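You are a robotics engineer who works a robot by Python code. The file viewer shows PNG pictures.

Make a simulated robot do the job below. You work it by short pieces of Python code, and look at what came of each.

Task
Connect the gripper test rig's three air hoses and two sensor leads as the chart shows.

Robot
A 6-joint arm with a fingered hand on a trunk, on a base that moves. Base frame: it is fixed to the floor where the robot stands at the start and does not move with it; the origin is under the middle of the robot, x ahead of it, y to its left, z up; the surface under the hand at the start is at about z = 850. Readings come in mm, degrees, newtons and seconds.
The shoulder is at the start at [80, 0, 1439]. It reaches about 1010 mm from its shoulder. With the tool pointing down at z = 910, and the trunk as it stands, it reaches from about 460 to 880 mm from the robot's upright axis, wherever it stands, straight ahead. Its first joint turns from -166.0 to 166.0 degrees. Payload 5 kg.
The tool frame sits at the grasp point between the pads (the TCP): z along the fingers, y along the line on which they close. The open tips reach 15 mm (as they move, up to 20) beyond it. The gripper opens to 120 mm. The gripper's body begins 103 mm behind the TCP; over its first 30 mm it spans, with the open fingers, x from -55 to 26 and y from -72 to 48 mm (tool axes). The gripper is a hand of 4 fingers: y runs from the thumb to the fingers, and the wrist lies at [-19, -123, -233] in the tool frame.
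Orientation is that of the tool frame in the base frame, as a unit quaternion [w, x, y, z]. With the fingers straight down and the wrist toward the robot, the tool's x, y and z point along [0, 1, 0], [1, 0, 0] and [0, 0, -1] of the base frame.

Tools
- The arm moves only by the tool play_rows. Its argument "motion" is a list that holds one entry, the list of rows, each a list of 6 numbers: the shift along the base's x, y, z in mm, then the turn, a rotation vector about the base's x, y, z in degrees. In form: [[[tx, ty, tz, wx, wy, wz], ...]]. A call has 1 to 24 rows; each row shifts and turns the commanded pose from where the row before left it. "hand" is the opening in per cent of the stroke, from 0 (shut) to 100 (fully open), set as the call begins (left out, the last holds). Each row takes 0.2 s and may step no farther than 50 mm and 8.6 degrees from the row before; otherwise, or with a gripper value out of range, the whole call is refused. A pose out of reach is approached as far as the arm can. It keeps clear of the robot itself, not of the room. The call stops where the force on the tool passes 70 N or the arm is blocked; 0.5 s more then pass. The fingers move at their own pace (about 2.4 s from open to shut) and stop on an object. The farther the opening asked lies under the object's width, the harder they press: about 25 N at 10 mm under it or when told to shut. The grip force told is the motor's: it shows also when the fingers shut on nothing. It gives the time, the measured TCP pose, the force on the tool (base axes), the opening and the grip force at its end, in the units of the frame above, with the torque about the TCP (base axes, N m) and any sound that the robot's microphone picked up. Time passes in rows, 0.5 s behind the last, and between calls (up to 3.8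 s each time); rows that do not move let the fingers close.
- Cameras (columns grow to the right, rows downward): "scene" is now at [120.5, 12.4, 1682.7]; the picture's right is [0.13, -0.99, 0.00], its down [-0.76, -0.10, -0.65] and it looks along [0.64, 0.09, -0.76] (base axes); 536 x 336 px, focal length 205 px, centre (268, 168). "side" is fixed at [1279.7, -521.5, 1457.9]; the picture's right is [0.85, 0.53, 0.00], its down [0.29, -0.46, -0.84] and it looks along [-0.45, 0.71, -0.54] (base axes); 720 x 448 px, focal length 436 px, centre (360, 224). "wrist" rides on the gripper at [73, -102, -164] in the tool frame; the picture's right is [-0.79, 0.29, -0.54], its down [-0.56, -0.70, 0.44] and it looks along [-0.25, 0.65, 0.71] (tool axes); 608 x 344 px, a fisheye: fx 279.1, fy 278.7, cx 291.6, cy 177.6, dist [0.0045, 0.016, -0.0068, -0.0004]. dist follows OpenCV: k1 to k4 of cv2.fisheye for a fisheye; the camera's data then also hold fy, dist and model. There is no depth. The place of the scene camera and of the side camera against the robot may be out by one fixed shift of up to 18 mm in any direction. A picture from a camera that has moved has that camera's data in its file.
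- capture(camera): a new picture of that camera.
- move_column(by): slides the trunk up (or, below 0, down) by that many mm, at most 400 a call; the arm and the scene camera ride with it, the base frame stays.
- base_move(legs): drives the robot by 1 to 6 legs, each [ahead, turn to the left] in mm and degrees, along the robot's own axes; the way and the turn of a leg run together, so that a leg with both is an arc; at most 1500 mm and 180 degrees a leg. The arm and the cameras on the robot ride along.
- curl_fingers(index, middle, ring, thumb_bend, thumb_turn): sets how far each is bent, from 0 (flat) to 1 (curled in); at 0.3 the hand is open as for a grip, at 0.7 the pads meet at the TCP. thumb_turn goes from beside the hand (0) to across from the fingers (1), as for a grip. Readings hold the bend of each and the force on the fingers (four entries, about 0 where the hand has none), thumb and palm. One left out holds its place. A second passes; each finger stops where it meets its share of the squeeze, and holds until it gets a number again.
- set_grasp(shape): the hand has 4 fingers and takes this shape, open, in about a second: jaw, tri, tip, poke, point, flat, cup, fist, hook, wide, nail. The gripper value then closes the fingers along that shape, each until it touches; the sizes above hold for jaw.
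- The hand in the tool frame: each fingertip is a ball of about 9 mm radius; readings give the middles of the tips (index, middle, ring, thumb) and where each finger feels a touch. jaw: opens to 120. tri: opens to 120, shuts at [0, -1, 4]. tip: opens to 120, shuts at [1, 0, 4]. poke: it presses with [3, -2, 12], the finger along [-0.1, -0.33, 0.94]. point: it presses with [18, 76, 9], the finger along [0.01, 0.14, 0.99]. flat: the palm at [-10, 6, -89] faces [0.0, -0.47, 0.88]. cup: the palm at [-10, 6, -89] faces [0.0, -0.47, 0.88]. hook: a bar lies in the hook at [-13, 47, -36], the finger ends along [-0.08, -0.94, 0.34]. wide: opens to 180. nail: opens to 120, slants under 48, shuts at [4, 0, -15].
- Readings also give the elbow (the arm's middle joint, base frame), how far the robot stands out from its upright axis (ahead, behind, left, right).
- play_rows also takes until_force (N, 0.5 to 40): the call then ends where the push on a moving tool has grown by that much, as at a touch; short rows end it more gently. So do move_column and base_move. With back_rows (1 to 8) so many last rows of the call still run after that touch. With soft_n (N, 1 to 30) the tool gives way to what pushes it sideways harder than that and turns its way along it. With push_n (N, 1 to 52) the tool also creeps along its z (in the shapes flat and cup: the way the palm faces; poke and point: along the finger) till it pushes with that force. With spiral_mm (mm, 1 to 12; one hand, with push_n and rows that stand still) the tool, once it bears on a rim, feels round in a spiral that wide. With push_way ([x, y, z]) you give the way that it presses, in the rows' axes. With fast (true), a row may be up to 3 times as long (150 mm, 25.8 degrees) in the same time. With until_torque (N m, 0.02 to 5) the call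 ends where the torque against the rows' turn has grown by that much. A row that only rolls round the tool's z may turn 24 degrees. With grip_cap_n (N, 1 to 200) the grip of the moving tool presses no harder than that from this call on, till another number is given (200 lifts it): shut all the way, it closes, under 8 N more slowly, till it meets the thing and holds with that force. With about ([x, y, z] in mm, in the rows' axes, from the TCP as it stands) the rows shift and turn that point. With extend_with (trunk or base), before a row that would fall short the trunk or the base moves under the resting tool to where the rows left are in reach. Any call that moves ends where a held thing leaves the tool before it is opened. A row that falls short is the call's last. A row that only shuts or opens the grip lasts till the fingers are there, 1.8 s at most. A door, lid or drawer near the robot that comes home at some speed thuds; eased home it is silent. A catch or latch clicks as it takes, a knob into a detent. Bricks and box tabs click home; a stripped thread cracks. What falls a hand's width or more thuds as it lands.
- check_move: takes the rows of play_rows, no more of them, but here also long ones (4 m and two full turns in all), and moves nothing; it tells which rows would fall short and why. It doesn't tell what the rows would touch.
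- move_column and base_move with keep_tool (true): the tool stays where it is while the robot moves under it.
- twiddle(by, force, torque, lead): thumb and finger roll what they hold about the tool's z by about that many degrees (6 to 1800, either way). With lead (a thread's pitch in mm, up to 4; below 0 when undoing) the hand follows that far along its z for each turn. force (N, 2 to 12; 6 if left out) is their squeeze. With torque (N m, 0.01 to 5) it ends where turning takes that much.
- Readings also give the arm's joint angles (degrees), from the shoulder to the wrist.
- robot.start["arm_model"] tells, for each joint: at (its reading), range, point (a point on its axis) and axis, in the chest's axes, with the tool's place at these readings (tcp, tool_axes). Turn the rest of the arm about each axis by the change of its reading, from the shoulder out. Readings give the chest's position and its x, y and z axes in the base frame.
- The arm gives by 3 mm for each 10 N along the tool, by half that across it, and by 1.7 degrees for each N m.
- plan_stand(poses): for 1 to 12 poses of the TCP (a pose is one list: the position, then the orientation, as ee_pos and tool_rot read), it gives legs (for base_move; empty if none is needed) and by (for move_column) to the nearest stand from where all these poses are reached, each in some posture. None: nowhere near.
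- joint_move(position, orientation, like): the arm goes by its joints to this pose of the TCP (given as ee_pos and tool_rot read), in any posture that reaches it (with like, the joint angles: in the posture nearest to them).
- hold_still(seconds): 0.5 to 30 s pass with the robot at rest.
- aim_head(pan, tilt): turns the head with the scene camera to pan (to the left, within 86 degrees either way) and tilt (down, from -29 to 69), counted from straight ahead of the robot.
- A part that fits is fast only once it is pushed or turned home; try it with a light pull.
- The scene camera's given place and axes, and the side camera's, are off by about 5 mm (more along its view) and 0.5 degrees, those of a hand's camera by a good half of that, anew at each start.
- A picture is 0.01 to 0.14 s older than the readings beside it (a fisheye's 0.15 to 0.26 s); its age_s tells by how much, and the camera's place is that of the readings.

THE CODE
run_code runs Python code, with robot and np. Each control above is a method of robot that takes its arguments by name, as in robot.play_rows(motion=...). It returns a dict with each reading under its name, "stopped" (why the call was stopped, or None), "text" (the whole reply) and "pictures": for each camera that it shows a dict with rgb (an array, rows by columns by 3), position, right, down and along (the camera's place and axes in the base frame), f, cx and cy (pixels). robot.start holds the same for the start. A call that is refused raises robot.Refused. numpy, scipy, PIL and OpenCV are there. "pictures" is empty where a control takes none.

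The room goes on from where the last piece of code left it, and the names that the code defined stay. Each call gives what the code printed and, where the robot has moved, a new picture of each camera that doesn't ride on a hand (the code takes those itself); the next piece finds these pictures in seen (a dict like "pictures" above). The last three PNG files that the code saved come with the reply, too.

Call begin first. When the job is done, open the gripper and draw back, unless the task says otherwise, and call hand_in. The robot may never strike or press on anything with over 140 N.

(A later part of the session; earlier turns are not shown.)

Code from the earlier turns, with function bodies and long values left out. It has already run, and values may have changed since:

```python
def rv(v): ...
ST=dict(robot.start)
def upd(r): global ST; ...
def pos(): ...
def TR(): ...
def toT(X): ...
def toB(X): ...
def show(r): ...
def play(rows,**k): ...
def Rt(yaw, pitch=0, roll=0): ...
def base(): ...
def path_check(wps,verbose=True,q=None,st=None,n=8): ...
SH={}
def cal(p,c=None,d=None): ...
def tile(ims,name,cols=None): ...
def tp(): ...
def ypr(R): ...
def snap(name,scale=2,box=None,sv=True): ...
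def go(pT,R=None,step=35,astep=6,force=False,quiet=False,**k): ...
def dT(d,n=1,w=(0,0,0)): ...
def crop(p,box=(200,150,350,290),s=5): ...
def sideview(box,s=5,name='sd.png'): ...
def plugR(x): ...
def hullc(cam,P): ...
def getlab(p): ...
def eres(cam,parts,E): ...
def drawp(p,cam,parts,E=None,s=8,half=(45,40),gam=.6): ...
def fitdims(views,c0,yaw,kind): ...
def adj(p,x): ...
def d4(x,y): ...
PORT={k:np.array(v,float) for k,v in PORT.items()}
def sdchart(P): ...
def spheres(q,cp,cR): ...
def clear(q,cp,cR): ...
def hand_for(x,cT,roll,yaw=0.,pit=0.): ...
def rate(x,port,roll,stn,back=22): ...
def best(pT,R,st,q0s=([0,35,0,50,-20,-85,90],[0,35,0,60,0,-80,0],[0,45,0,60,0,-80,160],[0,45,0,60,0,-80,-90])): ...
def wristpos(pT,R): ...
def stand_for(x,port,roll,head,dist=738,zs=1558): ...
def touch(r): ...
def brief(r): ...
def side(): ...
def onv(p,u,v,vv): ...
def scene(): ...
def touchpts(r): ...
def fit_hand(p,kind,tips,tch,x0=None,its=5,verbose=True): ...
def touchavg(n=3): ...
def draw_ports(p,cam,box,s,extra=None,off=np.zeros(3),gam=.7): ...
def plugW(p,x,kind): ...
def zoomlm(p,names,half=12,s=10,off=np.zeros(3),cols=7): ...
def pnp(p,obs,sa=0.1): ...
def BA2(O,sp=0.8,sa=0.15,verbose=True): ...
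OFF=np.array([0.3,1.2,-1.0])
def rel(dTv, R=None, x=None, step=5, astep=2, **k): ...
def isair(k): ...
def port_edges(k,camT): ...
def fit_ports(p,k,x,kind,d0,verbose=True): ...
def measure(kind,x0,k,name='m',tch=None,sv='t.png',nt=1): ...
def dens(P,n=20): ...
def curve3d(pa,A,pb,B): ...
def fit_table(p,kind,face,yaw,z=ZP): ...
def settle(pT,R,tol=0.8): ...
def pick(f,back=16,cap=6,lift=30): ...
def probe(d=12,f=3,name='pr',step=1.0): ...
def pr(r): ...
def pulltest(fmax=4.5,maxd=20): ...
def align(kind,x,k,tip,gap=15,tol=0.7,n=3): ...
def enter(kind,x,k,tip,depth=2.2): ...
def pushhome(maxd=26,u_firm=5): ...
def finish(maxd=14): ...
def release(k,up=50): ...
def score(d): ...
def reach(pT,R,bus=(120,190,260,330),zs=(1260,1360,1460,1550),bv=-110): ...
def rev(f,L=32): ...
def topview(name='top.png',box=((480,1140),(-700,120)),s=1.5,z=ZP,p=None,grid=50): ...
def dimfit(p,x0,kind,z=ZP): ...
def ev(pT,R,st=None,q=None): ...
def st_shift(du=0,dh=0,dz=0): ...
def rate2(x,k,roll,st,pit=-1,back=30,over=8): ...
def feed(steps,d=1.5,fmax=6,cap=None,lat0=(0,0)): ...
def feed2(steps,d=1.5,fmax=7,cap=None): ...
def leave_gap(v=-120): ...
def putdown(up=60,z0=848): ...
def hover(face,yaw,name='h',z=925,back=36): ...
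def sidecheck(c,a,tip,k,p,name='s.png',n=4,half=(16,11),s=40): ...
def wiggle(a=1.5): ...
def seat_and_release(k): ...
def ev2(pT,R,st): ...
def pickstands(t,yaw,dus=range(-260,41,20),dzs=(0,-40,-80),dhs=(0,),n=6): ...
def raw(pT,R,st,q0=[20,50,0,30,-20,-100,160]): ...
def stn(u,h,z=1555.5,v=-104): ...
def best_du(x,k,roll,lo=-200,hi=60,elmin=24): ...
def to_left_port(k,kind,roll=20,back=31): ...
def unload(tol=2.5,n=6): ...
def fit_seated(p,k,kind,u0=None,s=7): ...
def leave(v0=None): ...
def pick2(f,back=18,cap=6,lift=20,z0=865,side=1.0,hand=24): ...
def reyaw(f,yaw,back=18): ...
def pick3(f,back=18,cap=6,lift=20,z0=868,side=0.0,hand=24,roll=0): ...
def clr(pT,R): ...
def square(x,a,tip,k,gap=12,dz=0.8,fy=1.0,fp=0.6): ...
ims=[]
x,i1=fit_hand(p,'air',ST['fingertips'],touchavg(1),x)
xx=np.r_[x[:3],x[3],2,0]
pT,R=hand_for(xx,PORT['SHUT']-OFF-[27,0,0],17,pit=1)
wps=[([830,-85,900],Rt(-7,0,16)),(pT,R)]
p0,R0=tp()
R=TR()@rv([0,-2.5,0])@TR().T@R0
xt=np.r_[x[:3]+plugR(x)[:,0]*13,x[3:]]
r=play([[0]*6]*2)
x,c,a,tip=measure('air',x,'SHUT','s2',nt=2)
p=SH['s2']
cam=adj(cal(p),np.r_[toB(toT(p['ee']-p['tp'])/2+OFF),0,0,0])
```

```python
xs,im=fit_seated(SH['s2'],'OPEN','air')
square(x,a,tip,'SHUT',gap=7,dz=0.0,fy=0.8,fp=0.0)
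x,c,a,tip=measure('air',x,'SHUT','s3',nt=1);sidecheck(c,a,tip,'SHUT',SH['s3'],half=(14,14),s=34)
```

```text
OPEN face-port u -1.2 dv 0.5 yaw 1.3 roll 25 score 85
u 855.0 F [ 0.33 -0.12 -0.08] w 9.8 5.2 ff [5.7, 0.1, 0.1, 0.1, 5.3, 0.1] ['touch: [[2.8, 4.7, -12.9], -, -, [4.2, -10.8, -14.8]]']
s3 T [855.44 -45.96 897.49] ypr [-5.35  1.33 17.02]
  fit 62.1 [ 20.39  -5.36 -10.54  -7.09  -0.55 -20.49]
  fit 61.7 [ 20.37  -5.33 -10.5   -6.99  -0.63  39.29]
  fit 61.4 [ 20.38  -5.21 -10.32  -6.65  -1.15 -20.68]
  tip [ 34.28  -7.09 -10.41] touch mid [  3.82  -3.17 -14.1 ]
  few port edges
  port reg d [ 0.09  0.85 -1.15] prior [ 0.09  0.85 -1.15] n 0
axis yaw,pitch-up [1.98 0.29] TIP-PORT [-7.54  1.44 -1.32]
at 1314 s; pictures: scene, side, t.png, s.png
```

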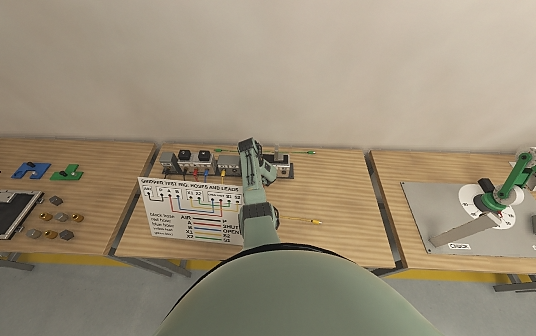

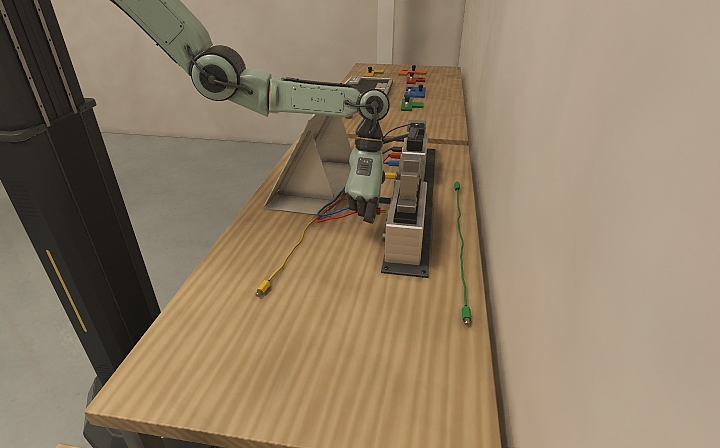

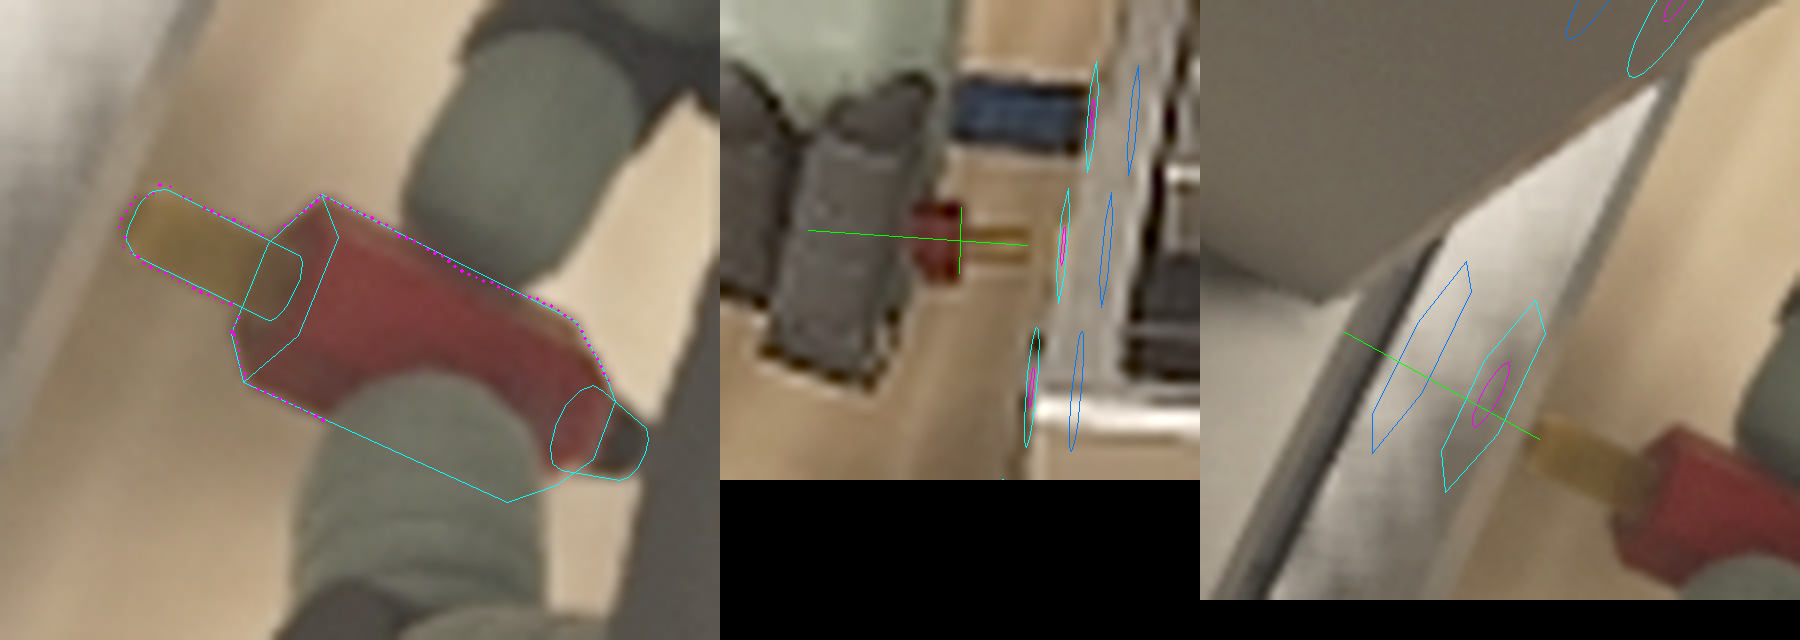

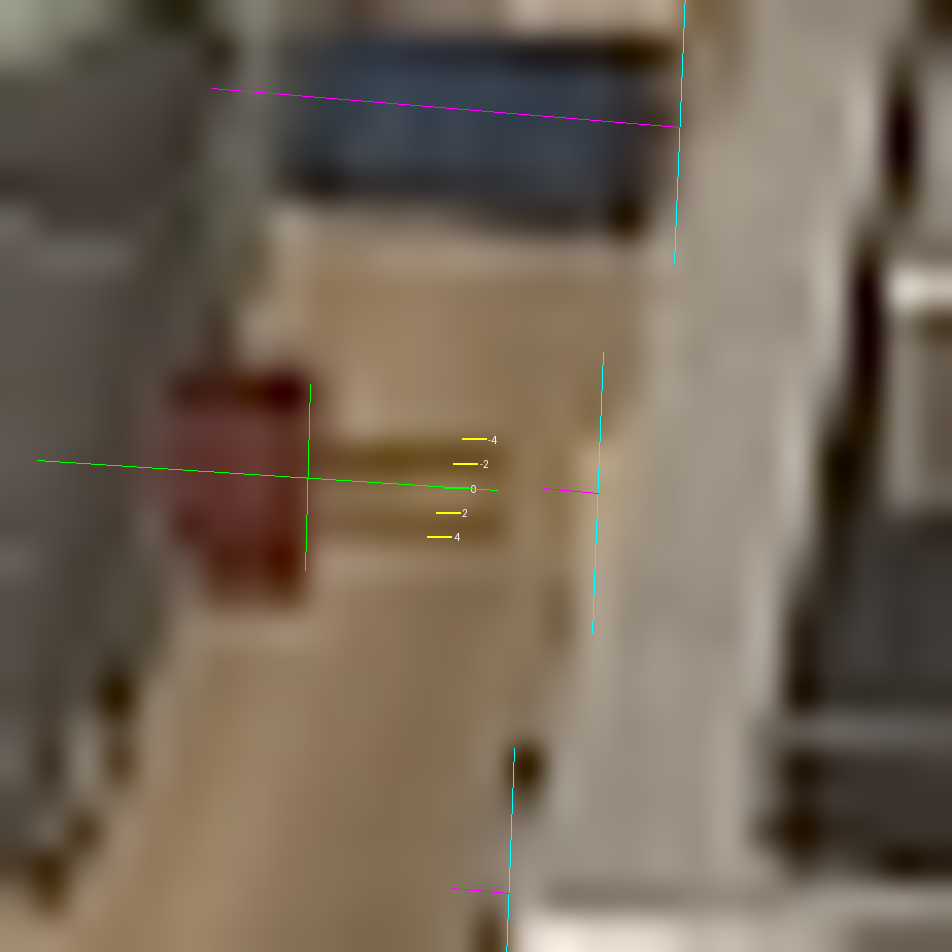

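```python
print(clr(toT(tp()[0])+[21,0,0],tp()[1]))
e=PORT['SHUT']+[0,0.4,-0.5]-tip
r=play(dT([e[0]-3,e[1],e[2]],4)+dT([3+2,0,0],5)+[[0]*6]*2);pr(r)
r=feed2(3,d=1.2,fmax=3.5,cap=8)
x,c,a,tip=measure('air',x,'SHUT','s4',nt=1,sv='t2.png');sidecheck(c,a,tip,'SHUT',SH['s4'],half=(14,14),s=34);print('pinch - port',c-a*(x[0]-3.5)-PORT['SHUT'])
```

```text
[('thumb', [884.0, -12.0, 973.0], 20, 5), ('index', [887.0, -115.0, 964.0], 13, 6), ('index', [885.0, -115.0, 948.0], 13, 7), ('index', [883.0, -115.0, 931.0], 13, 9)]
u 864.1 F [-1.13 -0.06 -0.12] w 8.9 6.1 ff [5.2, 0.0, 0.0, 0.0, 4.8, 0.0] ['touch: [[4.4, 6.1, -13.0], -, -, [4.0, -10.6, -13.9]]']
u 863.3 F [-1.73 -0.96  0.17] w 9.0 7.5 ff [7.6, 0.0, 0.0, 0.0, 6.8, 0.0] ['touch: [[3.5, 5.9, -13.1], -, -, [3.9, -9.8, -14.3]]']
u 866.1 F [-2.6  -0.22 -0.21] w 9.0 8.3 ff [7.7, 0.1, 0.0, 0.0, 7.7, 0.0] ['touch: [[4.2, 6.1, -11.6], -, -, [4.5, -9.6, -13.0]]']
u 866.4 F [-4.1  -0.9  -0.05] w 8.9 7.7 ff [7.7, 0.0, 0.0, 0.1, 7.6, 0.0] ['touch: [[3.6, 6.1, -11.7], -, -, [4.2, -10.4, -13.4]]']
s4 T [867.12 -45.55 898.62] ypr [-5.29  1.35 17.13]
  fit 48.7 [ 18.4   -3.59  -7.89  -5.75  -3.72 -13.82]
  fit 48.7 [ 18.4   -3.6   -7.9   -5.76  -3.67 -13.76]
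  fit 48.4 [ 18.43  -3.55  -7.83  -5.5   -4.02 -13.79]
  tip [32.3  -4.99 -6.98] touch mid [  4.22  -2.1  -12.82]
  few port edges
  port reg d [-0.05  0.02 -1.16] prior [-0.05  0.02 -1.16] n 0
axis yaw,pitch-up [ 1.7  -3.14] TIP-PORT [ 1.85  0.23 -4.06]
pinch - port [-27.    -0.63  -2.47]
at 1320 s; pictures: scene, side, t.png, t2.png, s.png
```

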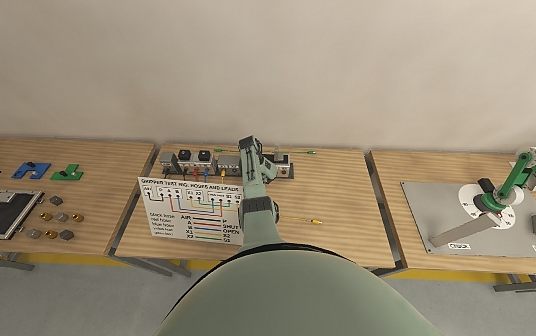

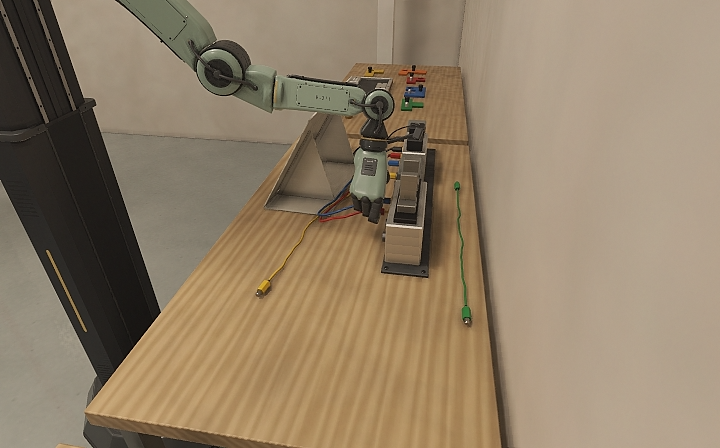

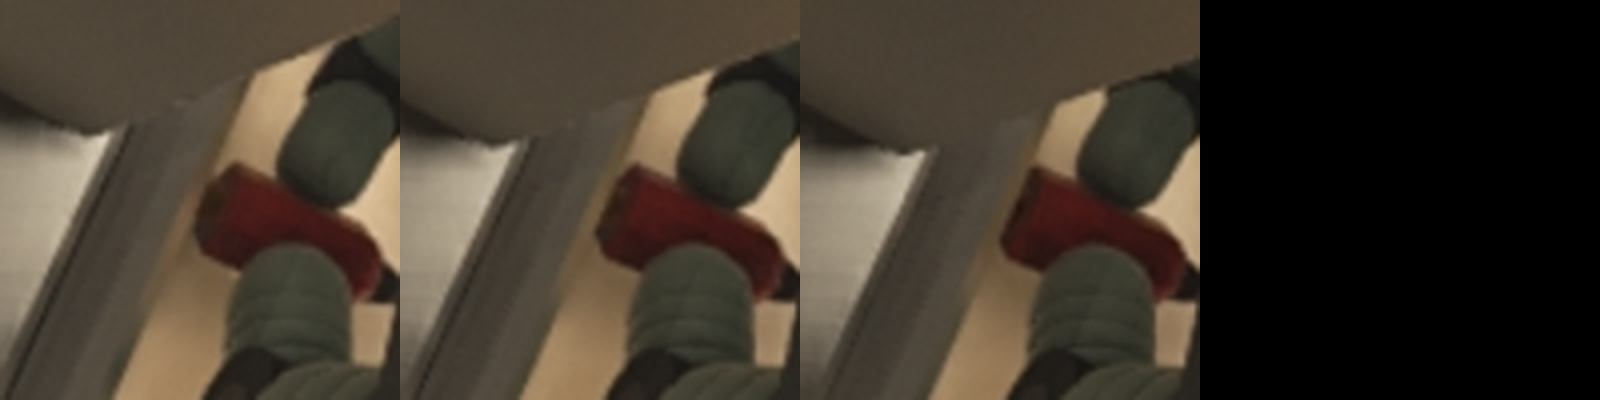

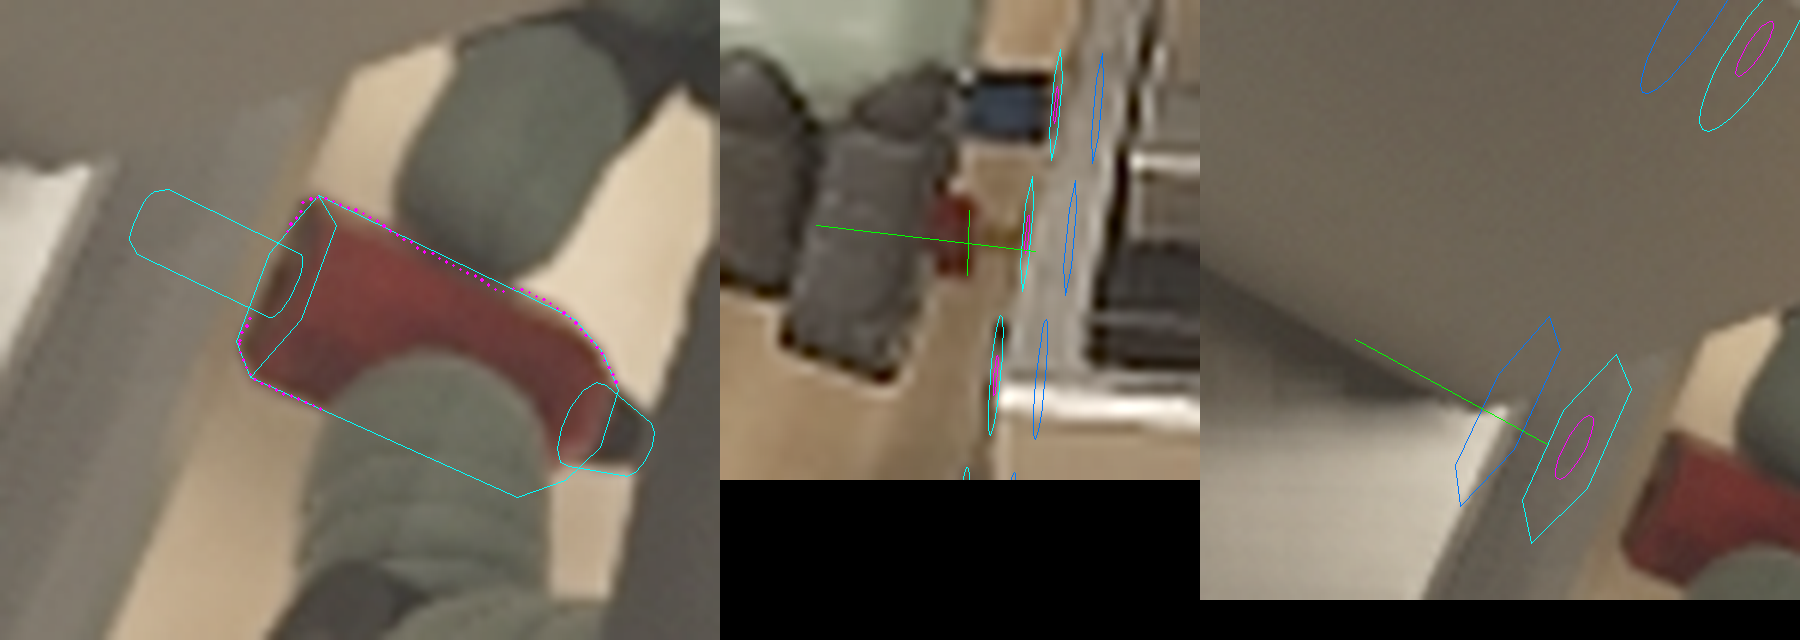

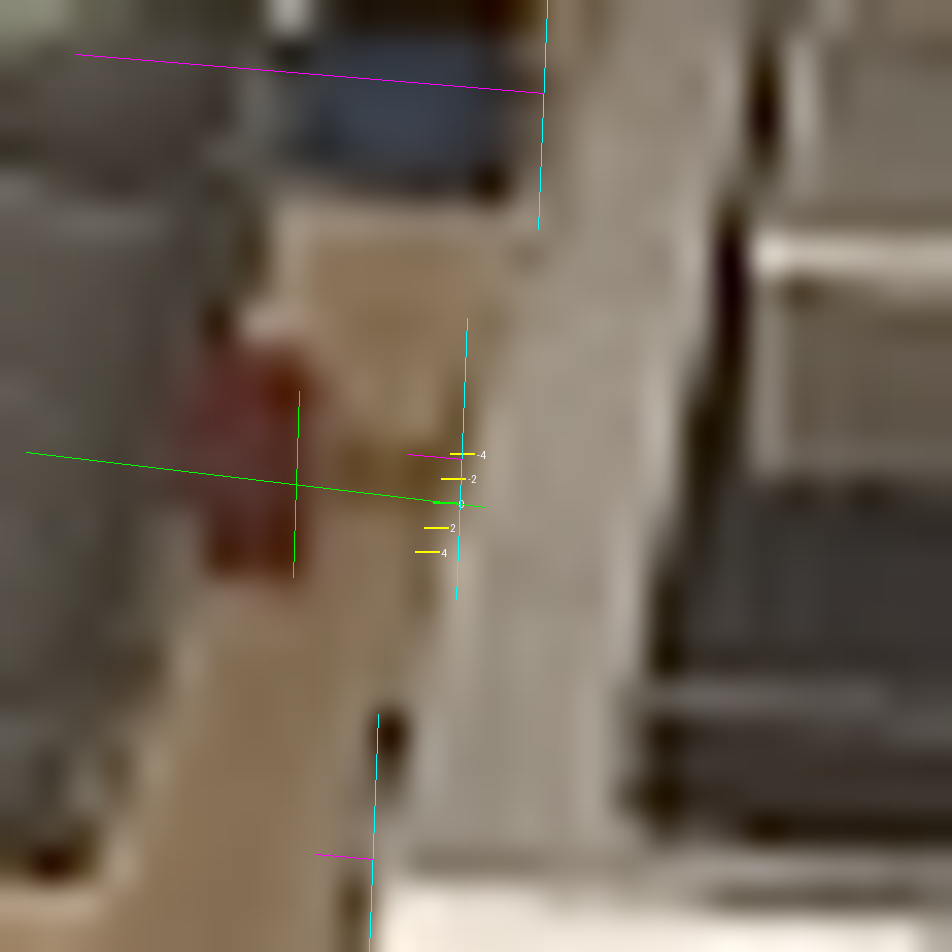

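```python
w=wiggle(1.2)
r=feed2(6,d=1.5,fmax=11.5,cap=17)
p=snap('s5',sv=False);p['ee']=pos();xs,im=fit_seated(p,'SHUT','air',u0=-8);im.save('t2.png');sideview((350,180,410,230),14)
```

```text
[0, 0, -1.2] u 866.6 F [-3.89 -0.69  0.32] w 8.9 8.1 ff [8.1, 0.1, 0.1, 0.0, 8.2, 0.0] ['touch: [[2.5, 6.1, -11.7], -, -, [4.3, -10.5, -14.7]]']
[0, 1.2, 0] u 865.3 F [-4.29 -1.23  0.63] w 8.9 7.9 ff [8.4, 0.0, 0.0, 0.0, 7.4, 0.0] ['touch: [[4.8, 5.8, -11.5], -, -, [3.9, -10.4, -13.6]]']
[0, 0, 1.2] u 867.0 F [-3.7  -0.89 -0.17] w 8.9 8.3 ff [8.0, 0.0, 0.0, 0.0, 7.3, 0.1] ['touch: [[3.8, 5.9, -11.8], -, -, [3.6, -10.4, -14.0]]']
[0, 0, 1.2] u 867.5 F [-2.86 -1.01 -0.65] w 8.8 8.3 ff [7.8, 0.0, 0.1, 0.1, 7.5, 0.0] ['touch: [[4.3, 6.4, -12.0], -, -, [4.1, -9.6, -13.7]]']
[0, -1.2, 0] u 867.8 F [-3.56 -0.19 -0.35] w 8.8 8.1 ff [7.5, 0.1, 0.0, 0.0, 8.1, 0.0] ['touch: [[2.9, 5.8, -12.0], -, -, [3.8, -9.7, -13.4]]']
[0, -1.2, 0] u 867.7 F [-1.57  0.91  0.  ] w 8.8 7.6 ff [7.0, 0.1, 0.1, 0.0, 8.8, 0.1] ['touch: [[3.3, 6.1, -12.9], -, -, [4.3, -10.2, -13.5]]']
[0, 0, -1.2] u 866.7 F [-3.11  1.72  0.7 ] w 8.9 7.8 ff [6.8, 0.0, 0.1, 0.0, 9.3, 0.0] ['touch: [[3.4, 5.7, -10.9], -, -, [3.6, -9.4, -13.1]]']
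[0, 1.2, 0] u 868.0 F [-3.68 -0.02  0.23] w 8.9 8.1 ff [6.9, 0.1, 0.1, 0.0, 7.9, 0.0] ['touch: [[2.5, 5.9, -12.8], -, -, [3.5, -9.7, -13.9]]']
u 867.5 F [-3.13  0.88  0.24] w 8.6 16.6 ff [13.2, 0.0, 0.0, 0.0, 15.5, 0.1] ['touch: [[1.7, 6.5, -10.7], -, -, [6.5, -9.7, -11.9]]']
u 868.1 F [-3.94  0.89  0.44] w 8.6 17.6 ff [13.7, 0.1, 0.0, 0.0, 15.6, 0.1] ['touch: [[2.3, 5.4, -11.1], -, -, [5.5, -10.6, -13.2]]']
u 870.0 F [-5.85  0.45  1.03] w 8.6 16.5 ff [13.9, 0.0, 0.0, 0.0, 15.6, 0.1] ['touch: [[1.5, 5.6, -12.2], -, -, [4.9, -10.3, -13.3]]']
u 871.0 F [-7.2   0.6   0.23] w 8.6 16.9 ff [13.5, 0.0, 0.0, 0.1, 16.0, 0.1] ['touch: [[3.1, 6.1, -10.8], -, -, [4.9, -10.6, -13.1]]']
u 871.4 F [-8.11  0.48  0.25] w 8.6 17.0 ff [13.6, 0.0, 0.1, 0.1, 15.9, 0.0] ['touch: [[1.9, 6.0, -10.5], -, -, [4.4, -9.5, -13.4]]']
u 872.8 F [-10.39   0.28   0.18] w 8.6 17.2 ff [13.5, 0.1, 0.0, 0.0, 15.8, 0.1] ['touch: [[2.6, 6.0, -11.4], -, -, [4.9, -10.3, -12.6]]']
s5 T [870.82 -46.7  898.87] ypr [-5.28  1.48 17.04]
SHUT face-port u -5.9 dv 1.6 yaw 4.0 roll 10 score 33
at 1335 s; pictures: scene, side, t.png, t2.png, sd.png
```

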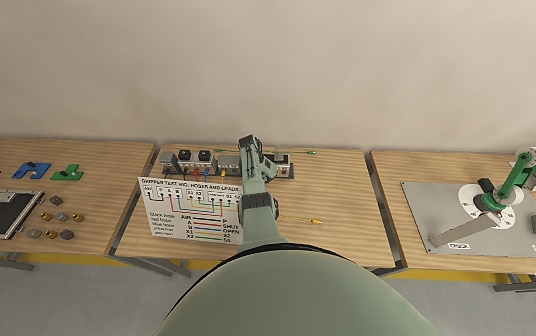

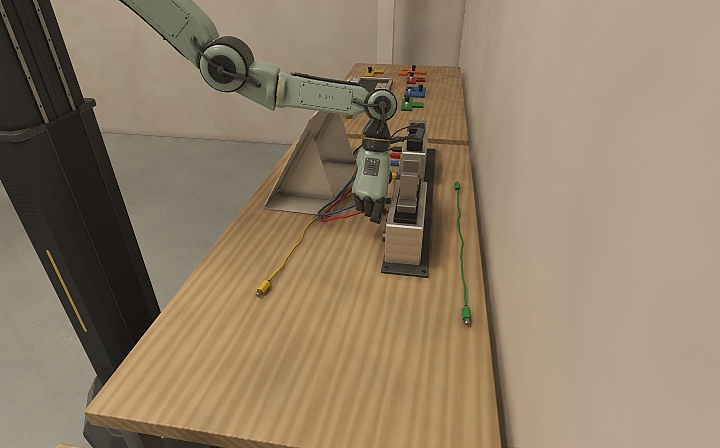

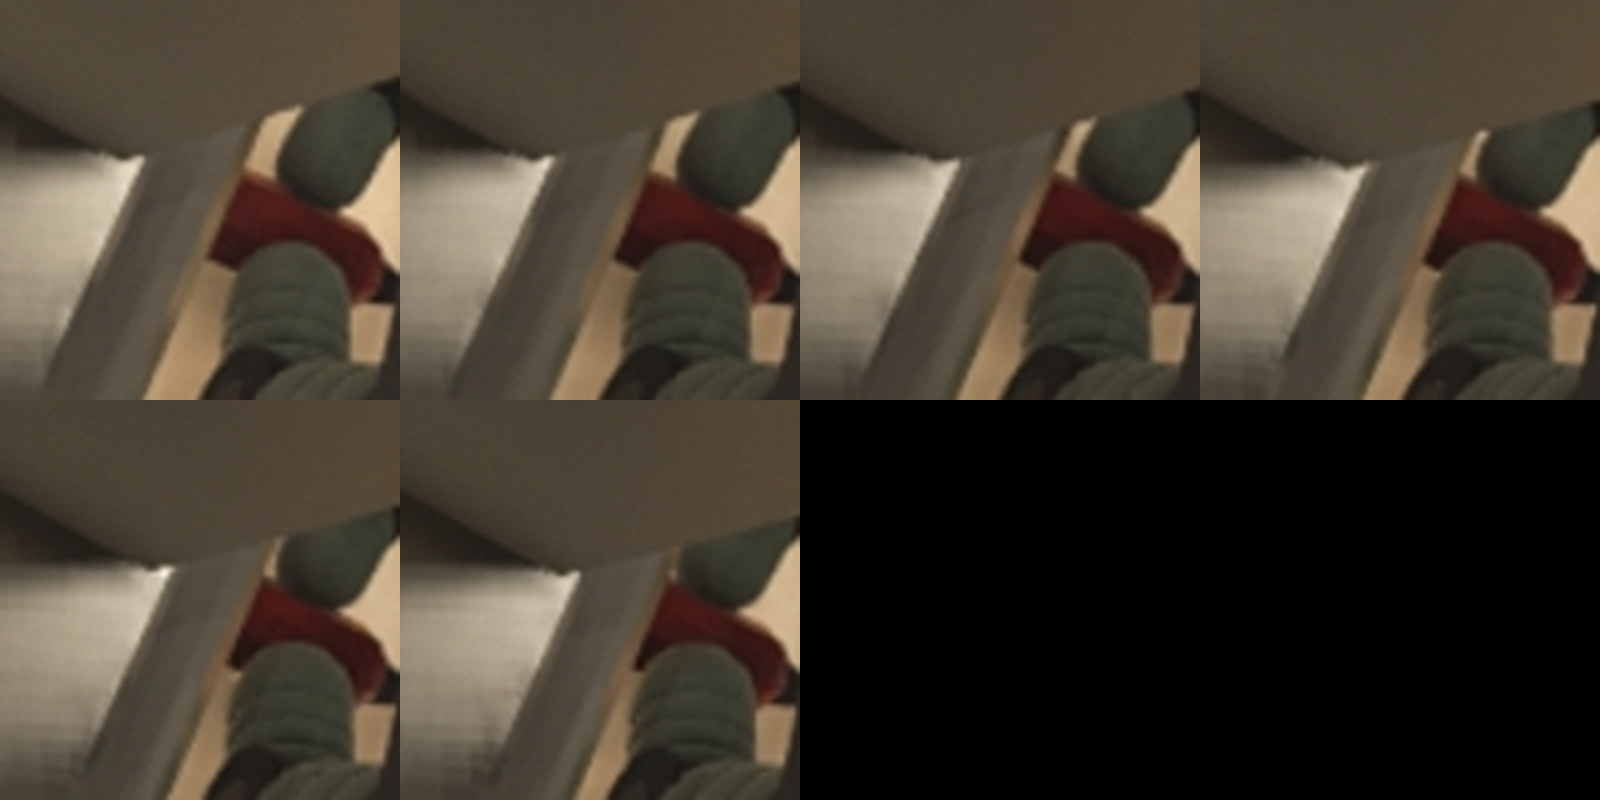

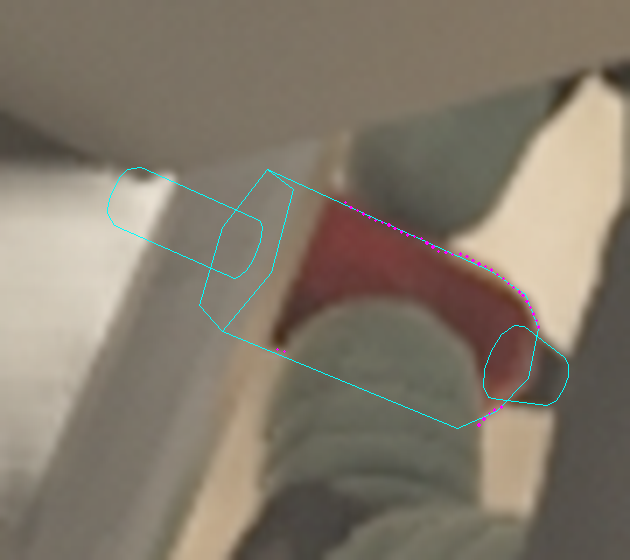

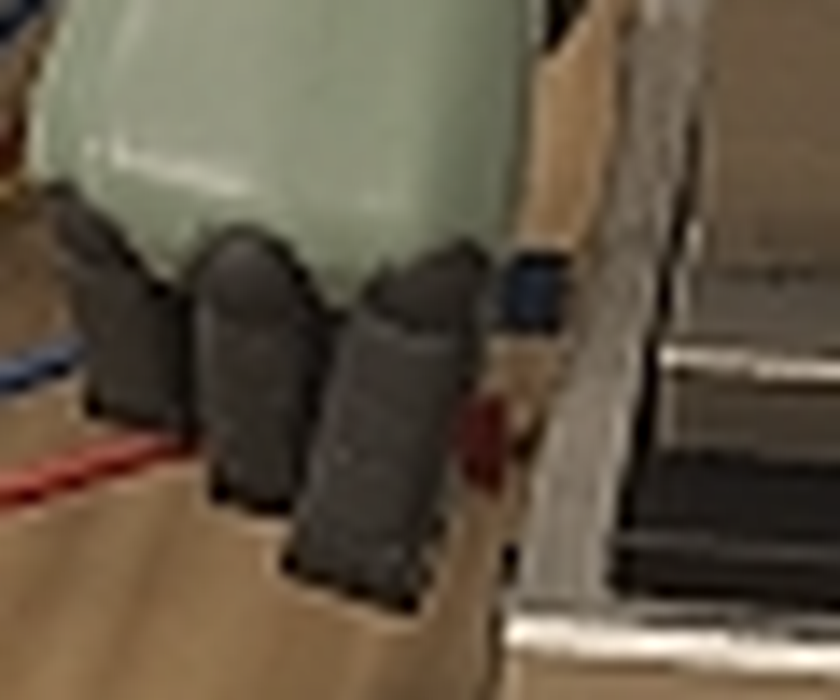

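```python
def regrip(back,dz=0):
    unload(tol=2.0)
    r=play([[0]*6]*4,hand=18);pr(r)
    r=play(dT([-back,0,dz],2)+[[0]*6]*2);pr(r)
    r=play([[0]*6]*6,hand=0,grip_cap_n=14);pr(r)
    r=play([[0]*6]*4,hand=0,grip_cap_n=40);m=pr(r)
    for i in range(2):
        lat=np.clip(0.4*m[1:],-1,1)*(np.abs(m[1:])>0.6);r=play(dT([0,*lat],1)+[[0]*6]*3);m=pr(r)
regrip(4.0,1.5)
r=feed2(10,d=2,fmax=22)
sideview((350,180,410,230),14)
```

```text
u 872.5 F [-4.52  0.12  0.12] w 8.6 17.1 ff [14.5, 0.0, 0.0, 0.0, 16.2, 0.1] ['touch: [[1.8, 5.6, -11.3], -, -, [4.8, -9.5, -12.7]]']
u 871.0 F [-1.89  1.67  0.74] w 8.5 16.7 ff [13.8, 0.0, 0.1, 0.0, 18.1, 0.1] ['touch: [[2.5, 6.1, -11.2], -, -, [5.0, -9.9, -12.4]]']
u 870.5 F [-0.59  0.5   0.14] w 22.1 0.1 ff [0.1, 0.1, 0.1, 0.1, 0.0, 0.0] []
u 867.9 F [-0.24 -0.29 -0.11] w 22.1 0.1 ff [0.0, 0.0, 0.0, 0.1, 0.0, 0.1] []
u 867.0 F [-0.87 -0.29  0.69] w 8.8 14.0 ff [13.0, 0.0, 0.0, 0.0, 10.8, 0.1] ['touch: [[4.3, 5.9, -9.3], -, -, [4.6, -11.0, -7.0]]']
u 869.1 F [-0.26 -0.91  1.13] w 7.1 25.5 ff [23.7, 0.0, 0.1, 0.0, 21.3, 0.1] ['touch: [[0.1, 4.7, -7.0], -, -, [-0.8, -10.7, -6.5]]']
u 869.1 F [ 2.36 -0.71  1.1 ] w 6.6 25.1 ff [23.9, 0.1, 0.0, 0.0, 21.6, 0.1] ['touch: [[0.1, 4.9, -7.5], -, -, [-2.6, -11.0, -6.1]]']
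u 868.5 F [ 0.64 -0.74  0.11] w 6.5 25.2 ff [23.0, 0.1, 0.0, 0.1, 20.5, 0.0] ['touch: [[0.1, 4.5, -7.0], -, -, [-2.3, -10.5, -6.2]]']
u 868.7 F [-2.71 -0.46  0.11] w 6.5 24.9 ff [22.5, 0.0, 0.0, 0.0, 20.1, 0.0] ['touch: [[0.1, 4.6, -6.9], -, -, [-2.2, -11.4, -6.4]]']
u 868.9 F [-6.48 -1.74  0.51] w 6.3 25.2 ff [23.3, 0.0, 0.0, 0.0, 20.1, 0.0] ['touch: [[-0.5, 5.4, -7.3], -, -, [-1.4, -10.6, -5.5]]']
u 870.5 F [-9.04 -0.19  1.4 ] w 6.1 24.7 ff [22.4, 0.0, 0.0, 0.0, 20.2, 0.1] ['touch: [[0.9, 6.2, -6.9], -, -, [1.4, -10.8, -7.0]]']
u 870.7 F [-10.56  -0.2    1.47] w 6.1 24.7 ff [22.2, 0.0, 0.0, 0.1, 20.1, 0.0] ['touch: [[0.6, 5.9, -7.1], -, -, [0.3, -11.6, -7.5]]']
u 873.3 F [-10.95  -0.09   2.12] w 6.1 24.5 ff [21.8, 0.1, 0.0, 0.0, 21.4, 0.1] ['touch: [[0.8, 5.6, -6.4], -, -, [1.4, -10.1, -6.7]]']
u 875.7 F [-10.41  -0.65   1.04] w 6.1 25.0 ff [21.9, 0.1, 0.1, 0.1, 20.7, 0.1] ['touch: [[1.0, 6.2, -7.3], -, -, [-1.4, -9.7, -7.3]]', 'heard: snap']
at 1352 s; pictures: scene, side, t.png, sd.png
```

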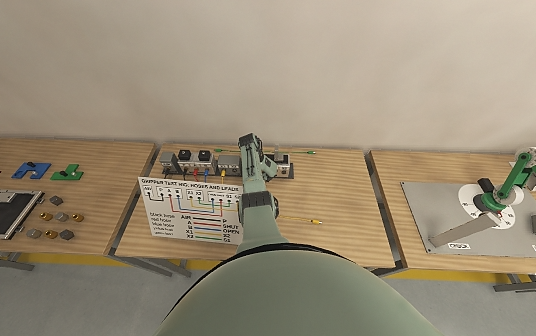

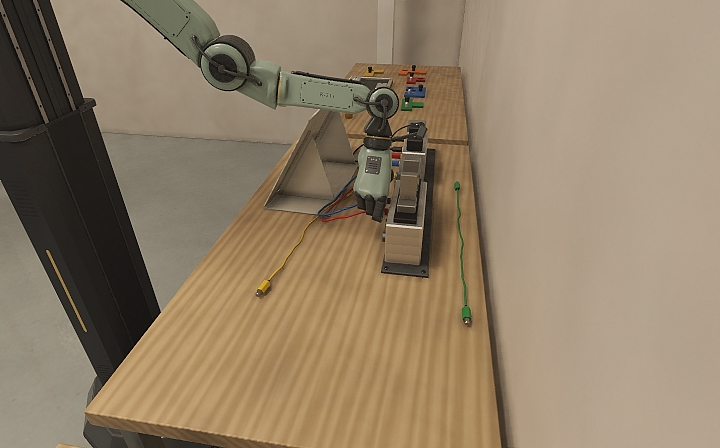

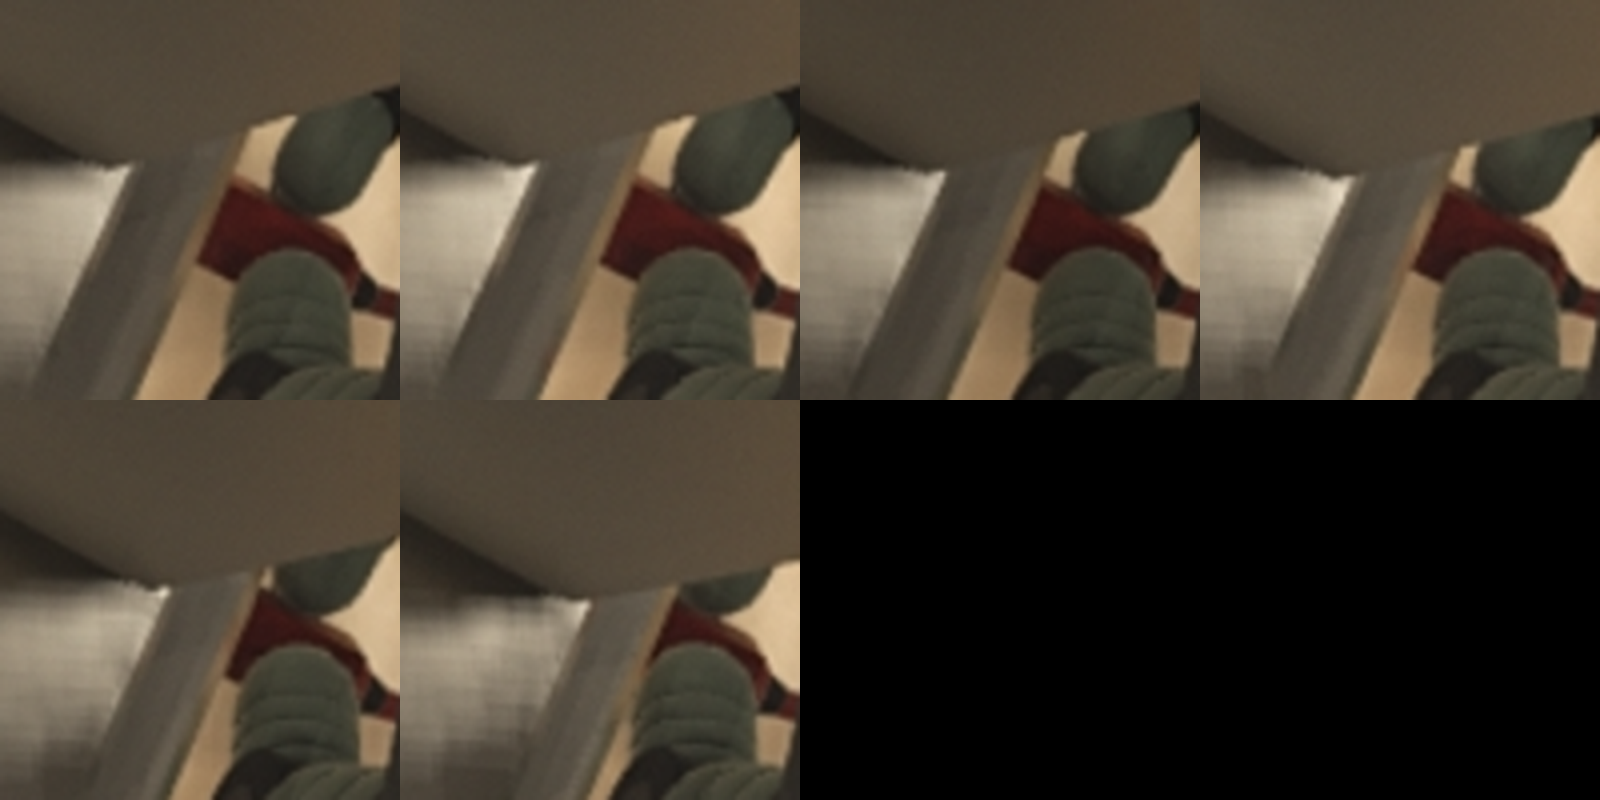

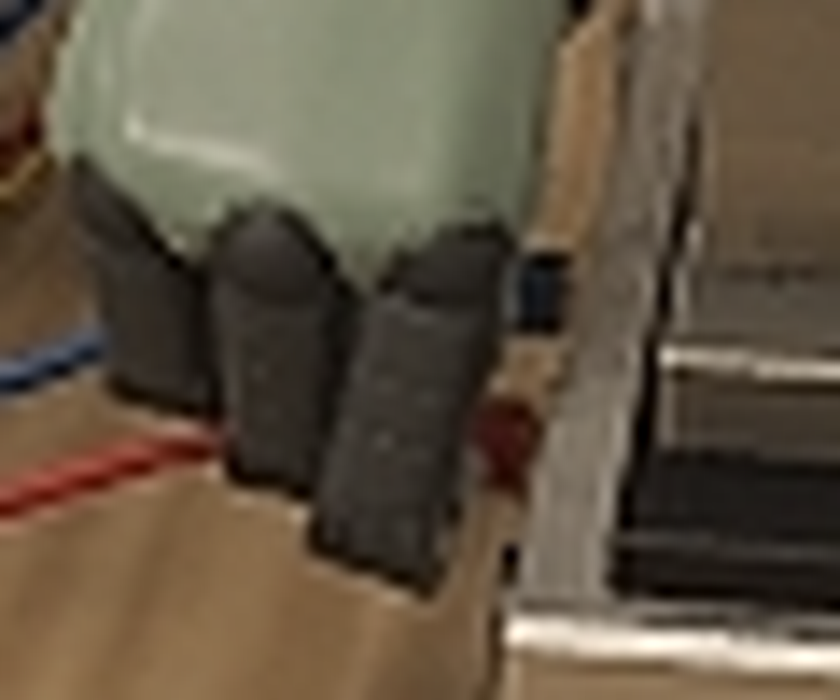

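```python
r=feed2(4,d=1.5,fmax=14)
ok=seat_and_release('SHUT')
go([835,-70,950],Rt(0,-4,18),step=10)
p=snap('s6');p['ee']=pos();xs,im=fit_seated(p,'SHUT','air');xs2,im2=fit_seated(p,'OPEN','air');tile([im,im2],'t2.png',2)
```

```text
u 876.4 F [-10.37  -0.06   2.19] w 6.1 24.8 ff [21.2, 0.0, 0.0, 0.1, 20.9, 0.0] ['touch: [[1.2, 5.8, -6.6], -, -, [0.3, -10.0, -7.3]]']
u 876.4 F [-12.36  -0.31   1.53] w 6.1 24.9 ff [21.0, 0.0, 0.1, 0.0, 20.4, 0.1] ['touch: [[-0.5, 6.5, -6.8], -, -, [-0.9, -10.4, -7.2]]']
u 876.6 F [-14.36   0.92   2.2 ] w 6.1 25.0 ff [20.4, 0.1, 0.0, 0.1, 21.3, 0.0] ['touch: [[-0.4, 6.5, -7.2], -, -, [-0.7, -9.7, -6.7]]']
u 876.9 F [-15.34   1.55   2.87] w 6.1 25.4 ff [20.5, 0.1, 0.1, 0.0, 22.5, 0.0] ['touch: [[-0.1, 5.6, -5.8], -, -, [-1.0, -10.2, -7.2]]']
u 876.7 F [-12.88   0.19   2.61] w 6.1 24.9 ff [20.8, 0.1, 0.0, 0.0, 21.0, 0.0] ['touch: [[-0.7, 6.3, -6.0], -, -, [-1.6, -10.3, -6.7]]']
u 876.4 F [-10.52  -0.47   0.63] w 6.1 24.9 ff [21.4, 0.0, 0.0, 0.1, 20.7, 0.0] ['touch: [[1.1, 5.8, -6.0], -, -, [-0.8, -10.3, -6.5]]']
u 876.7 F [-6.86  0.14  0.31] w 6.0 24.7 ff [21.5, 0.0, 0.0, 0.1, 20.8, 0.1] ['touch: [[1.1, 6.7, -6.9], -, -, [-1.4, -10.0, -6.8]]']
u 876.5 F [-3.03 -0.07 -1.6 ] w 5.5 25.1 ff [22.0, 0.0, 0.0, 0.1, 20.2, 0.0] ['touch: [[0.6, 6.1, -6.6], -, -, [-1.0, -9.7, -6.9]]']
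u 876.3 F [-0.71 -0.48 -1.78] w 5.4 25.0 ff [22.6, 0.0, 0.1, 0.0, 20.3, 0.0] ['touch: [[1.7, 5.8, -5.9], -, -, [-0.8, -9.9, -5.6]]']
u 874.3 F [ 1.85 -0.03 -0.15] w 6.5 24.8 ff [22.3, 0.0, 0.0, 0.0, 22.2, 0.0] ['touch: [[1.2, 5.1, -7.7], -, -, [1.8, -11.2, -6.2]]']
u 873.3 F [ 4.11 -0.26 -0.59] w 6.6 24.7 ff [20.9, 0.1, 0.0, 0.1, 21.9, 0.1] ['touch: [[-0.3, 3.5, -7.7], -, -, [4.0, -11.2, -6.3]]']
u 872.2 F [ 6.12 -0.14 -1.09] w 6.0 24.7 ff [21.0, 0.1, 0.1, 0.1, 20.5, 0.1] ['touch: [[-0.1, 5.2, -8.4], -, -, [4.3, -12.1, -6.4]]']
u 872.0 F [-1.4  -0.4   0.12] w 5.8 24.7 ff [21.2, 0.1, 0.0, 0.0, 21.6, 0.0] ['touch: [[-0.2, 3.9, -8.0], -, -, [4.3, -12.3, -4.5]]']
holds True
u 872.9 F [-0.62 -0.33  0.04] w 24.5 0.1 ff [0.0, 0.0, 0.0, 0.1, 0.0, 0.1] []
u 847.5 F [ 0.11  0.28 -0.2 ] w 24.5 0.0 ff [0.0, 0.0, 0.0, 0.0, 0.0, 0.0] []
stop: None | T [835.41 -70.24 949.3 ] F [ 0.35  0.07 -0.4 ] tq [ 0.02  0.03 -0.03] w 24.5 0.1 q [-6.7, 21.8, 0.0, 76.9, -19.5, -97.9, 97.9] t 1367.8
   > joints allow a turn about the tool's z of: [70.0, -200.0]
s6 T [834.66 -68.97 950.07] ypr [ 0.02 -3.94 17.91]
SHUT face-port u -2.2 dv 0.7 yaw -0.2 roll 38 score 52
OPEN face-port u -1.7 dv 0.5 yaw 1.3 roll 23 score 59
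at 1368 s; pictures: scene, side, t.png, s6.png, t2.png
```

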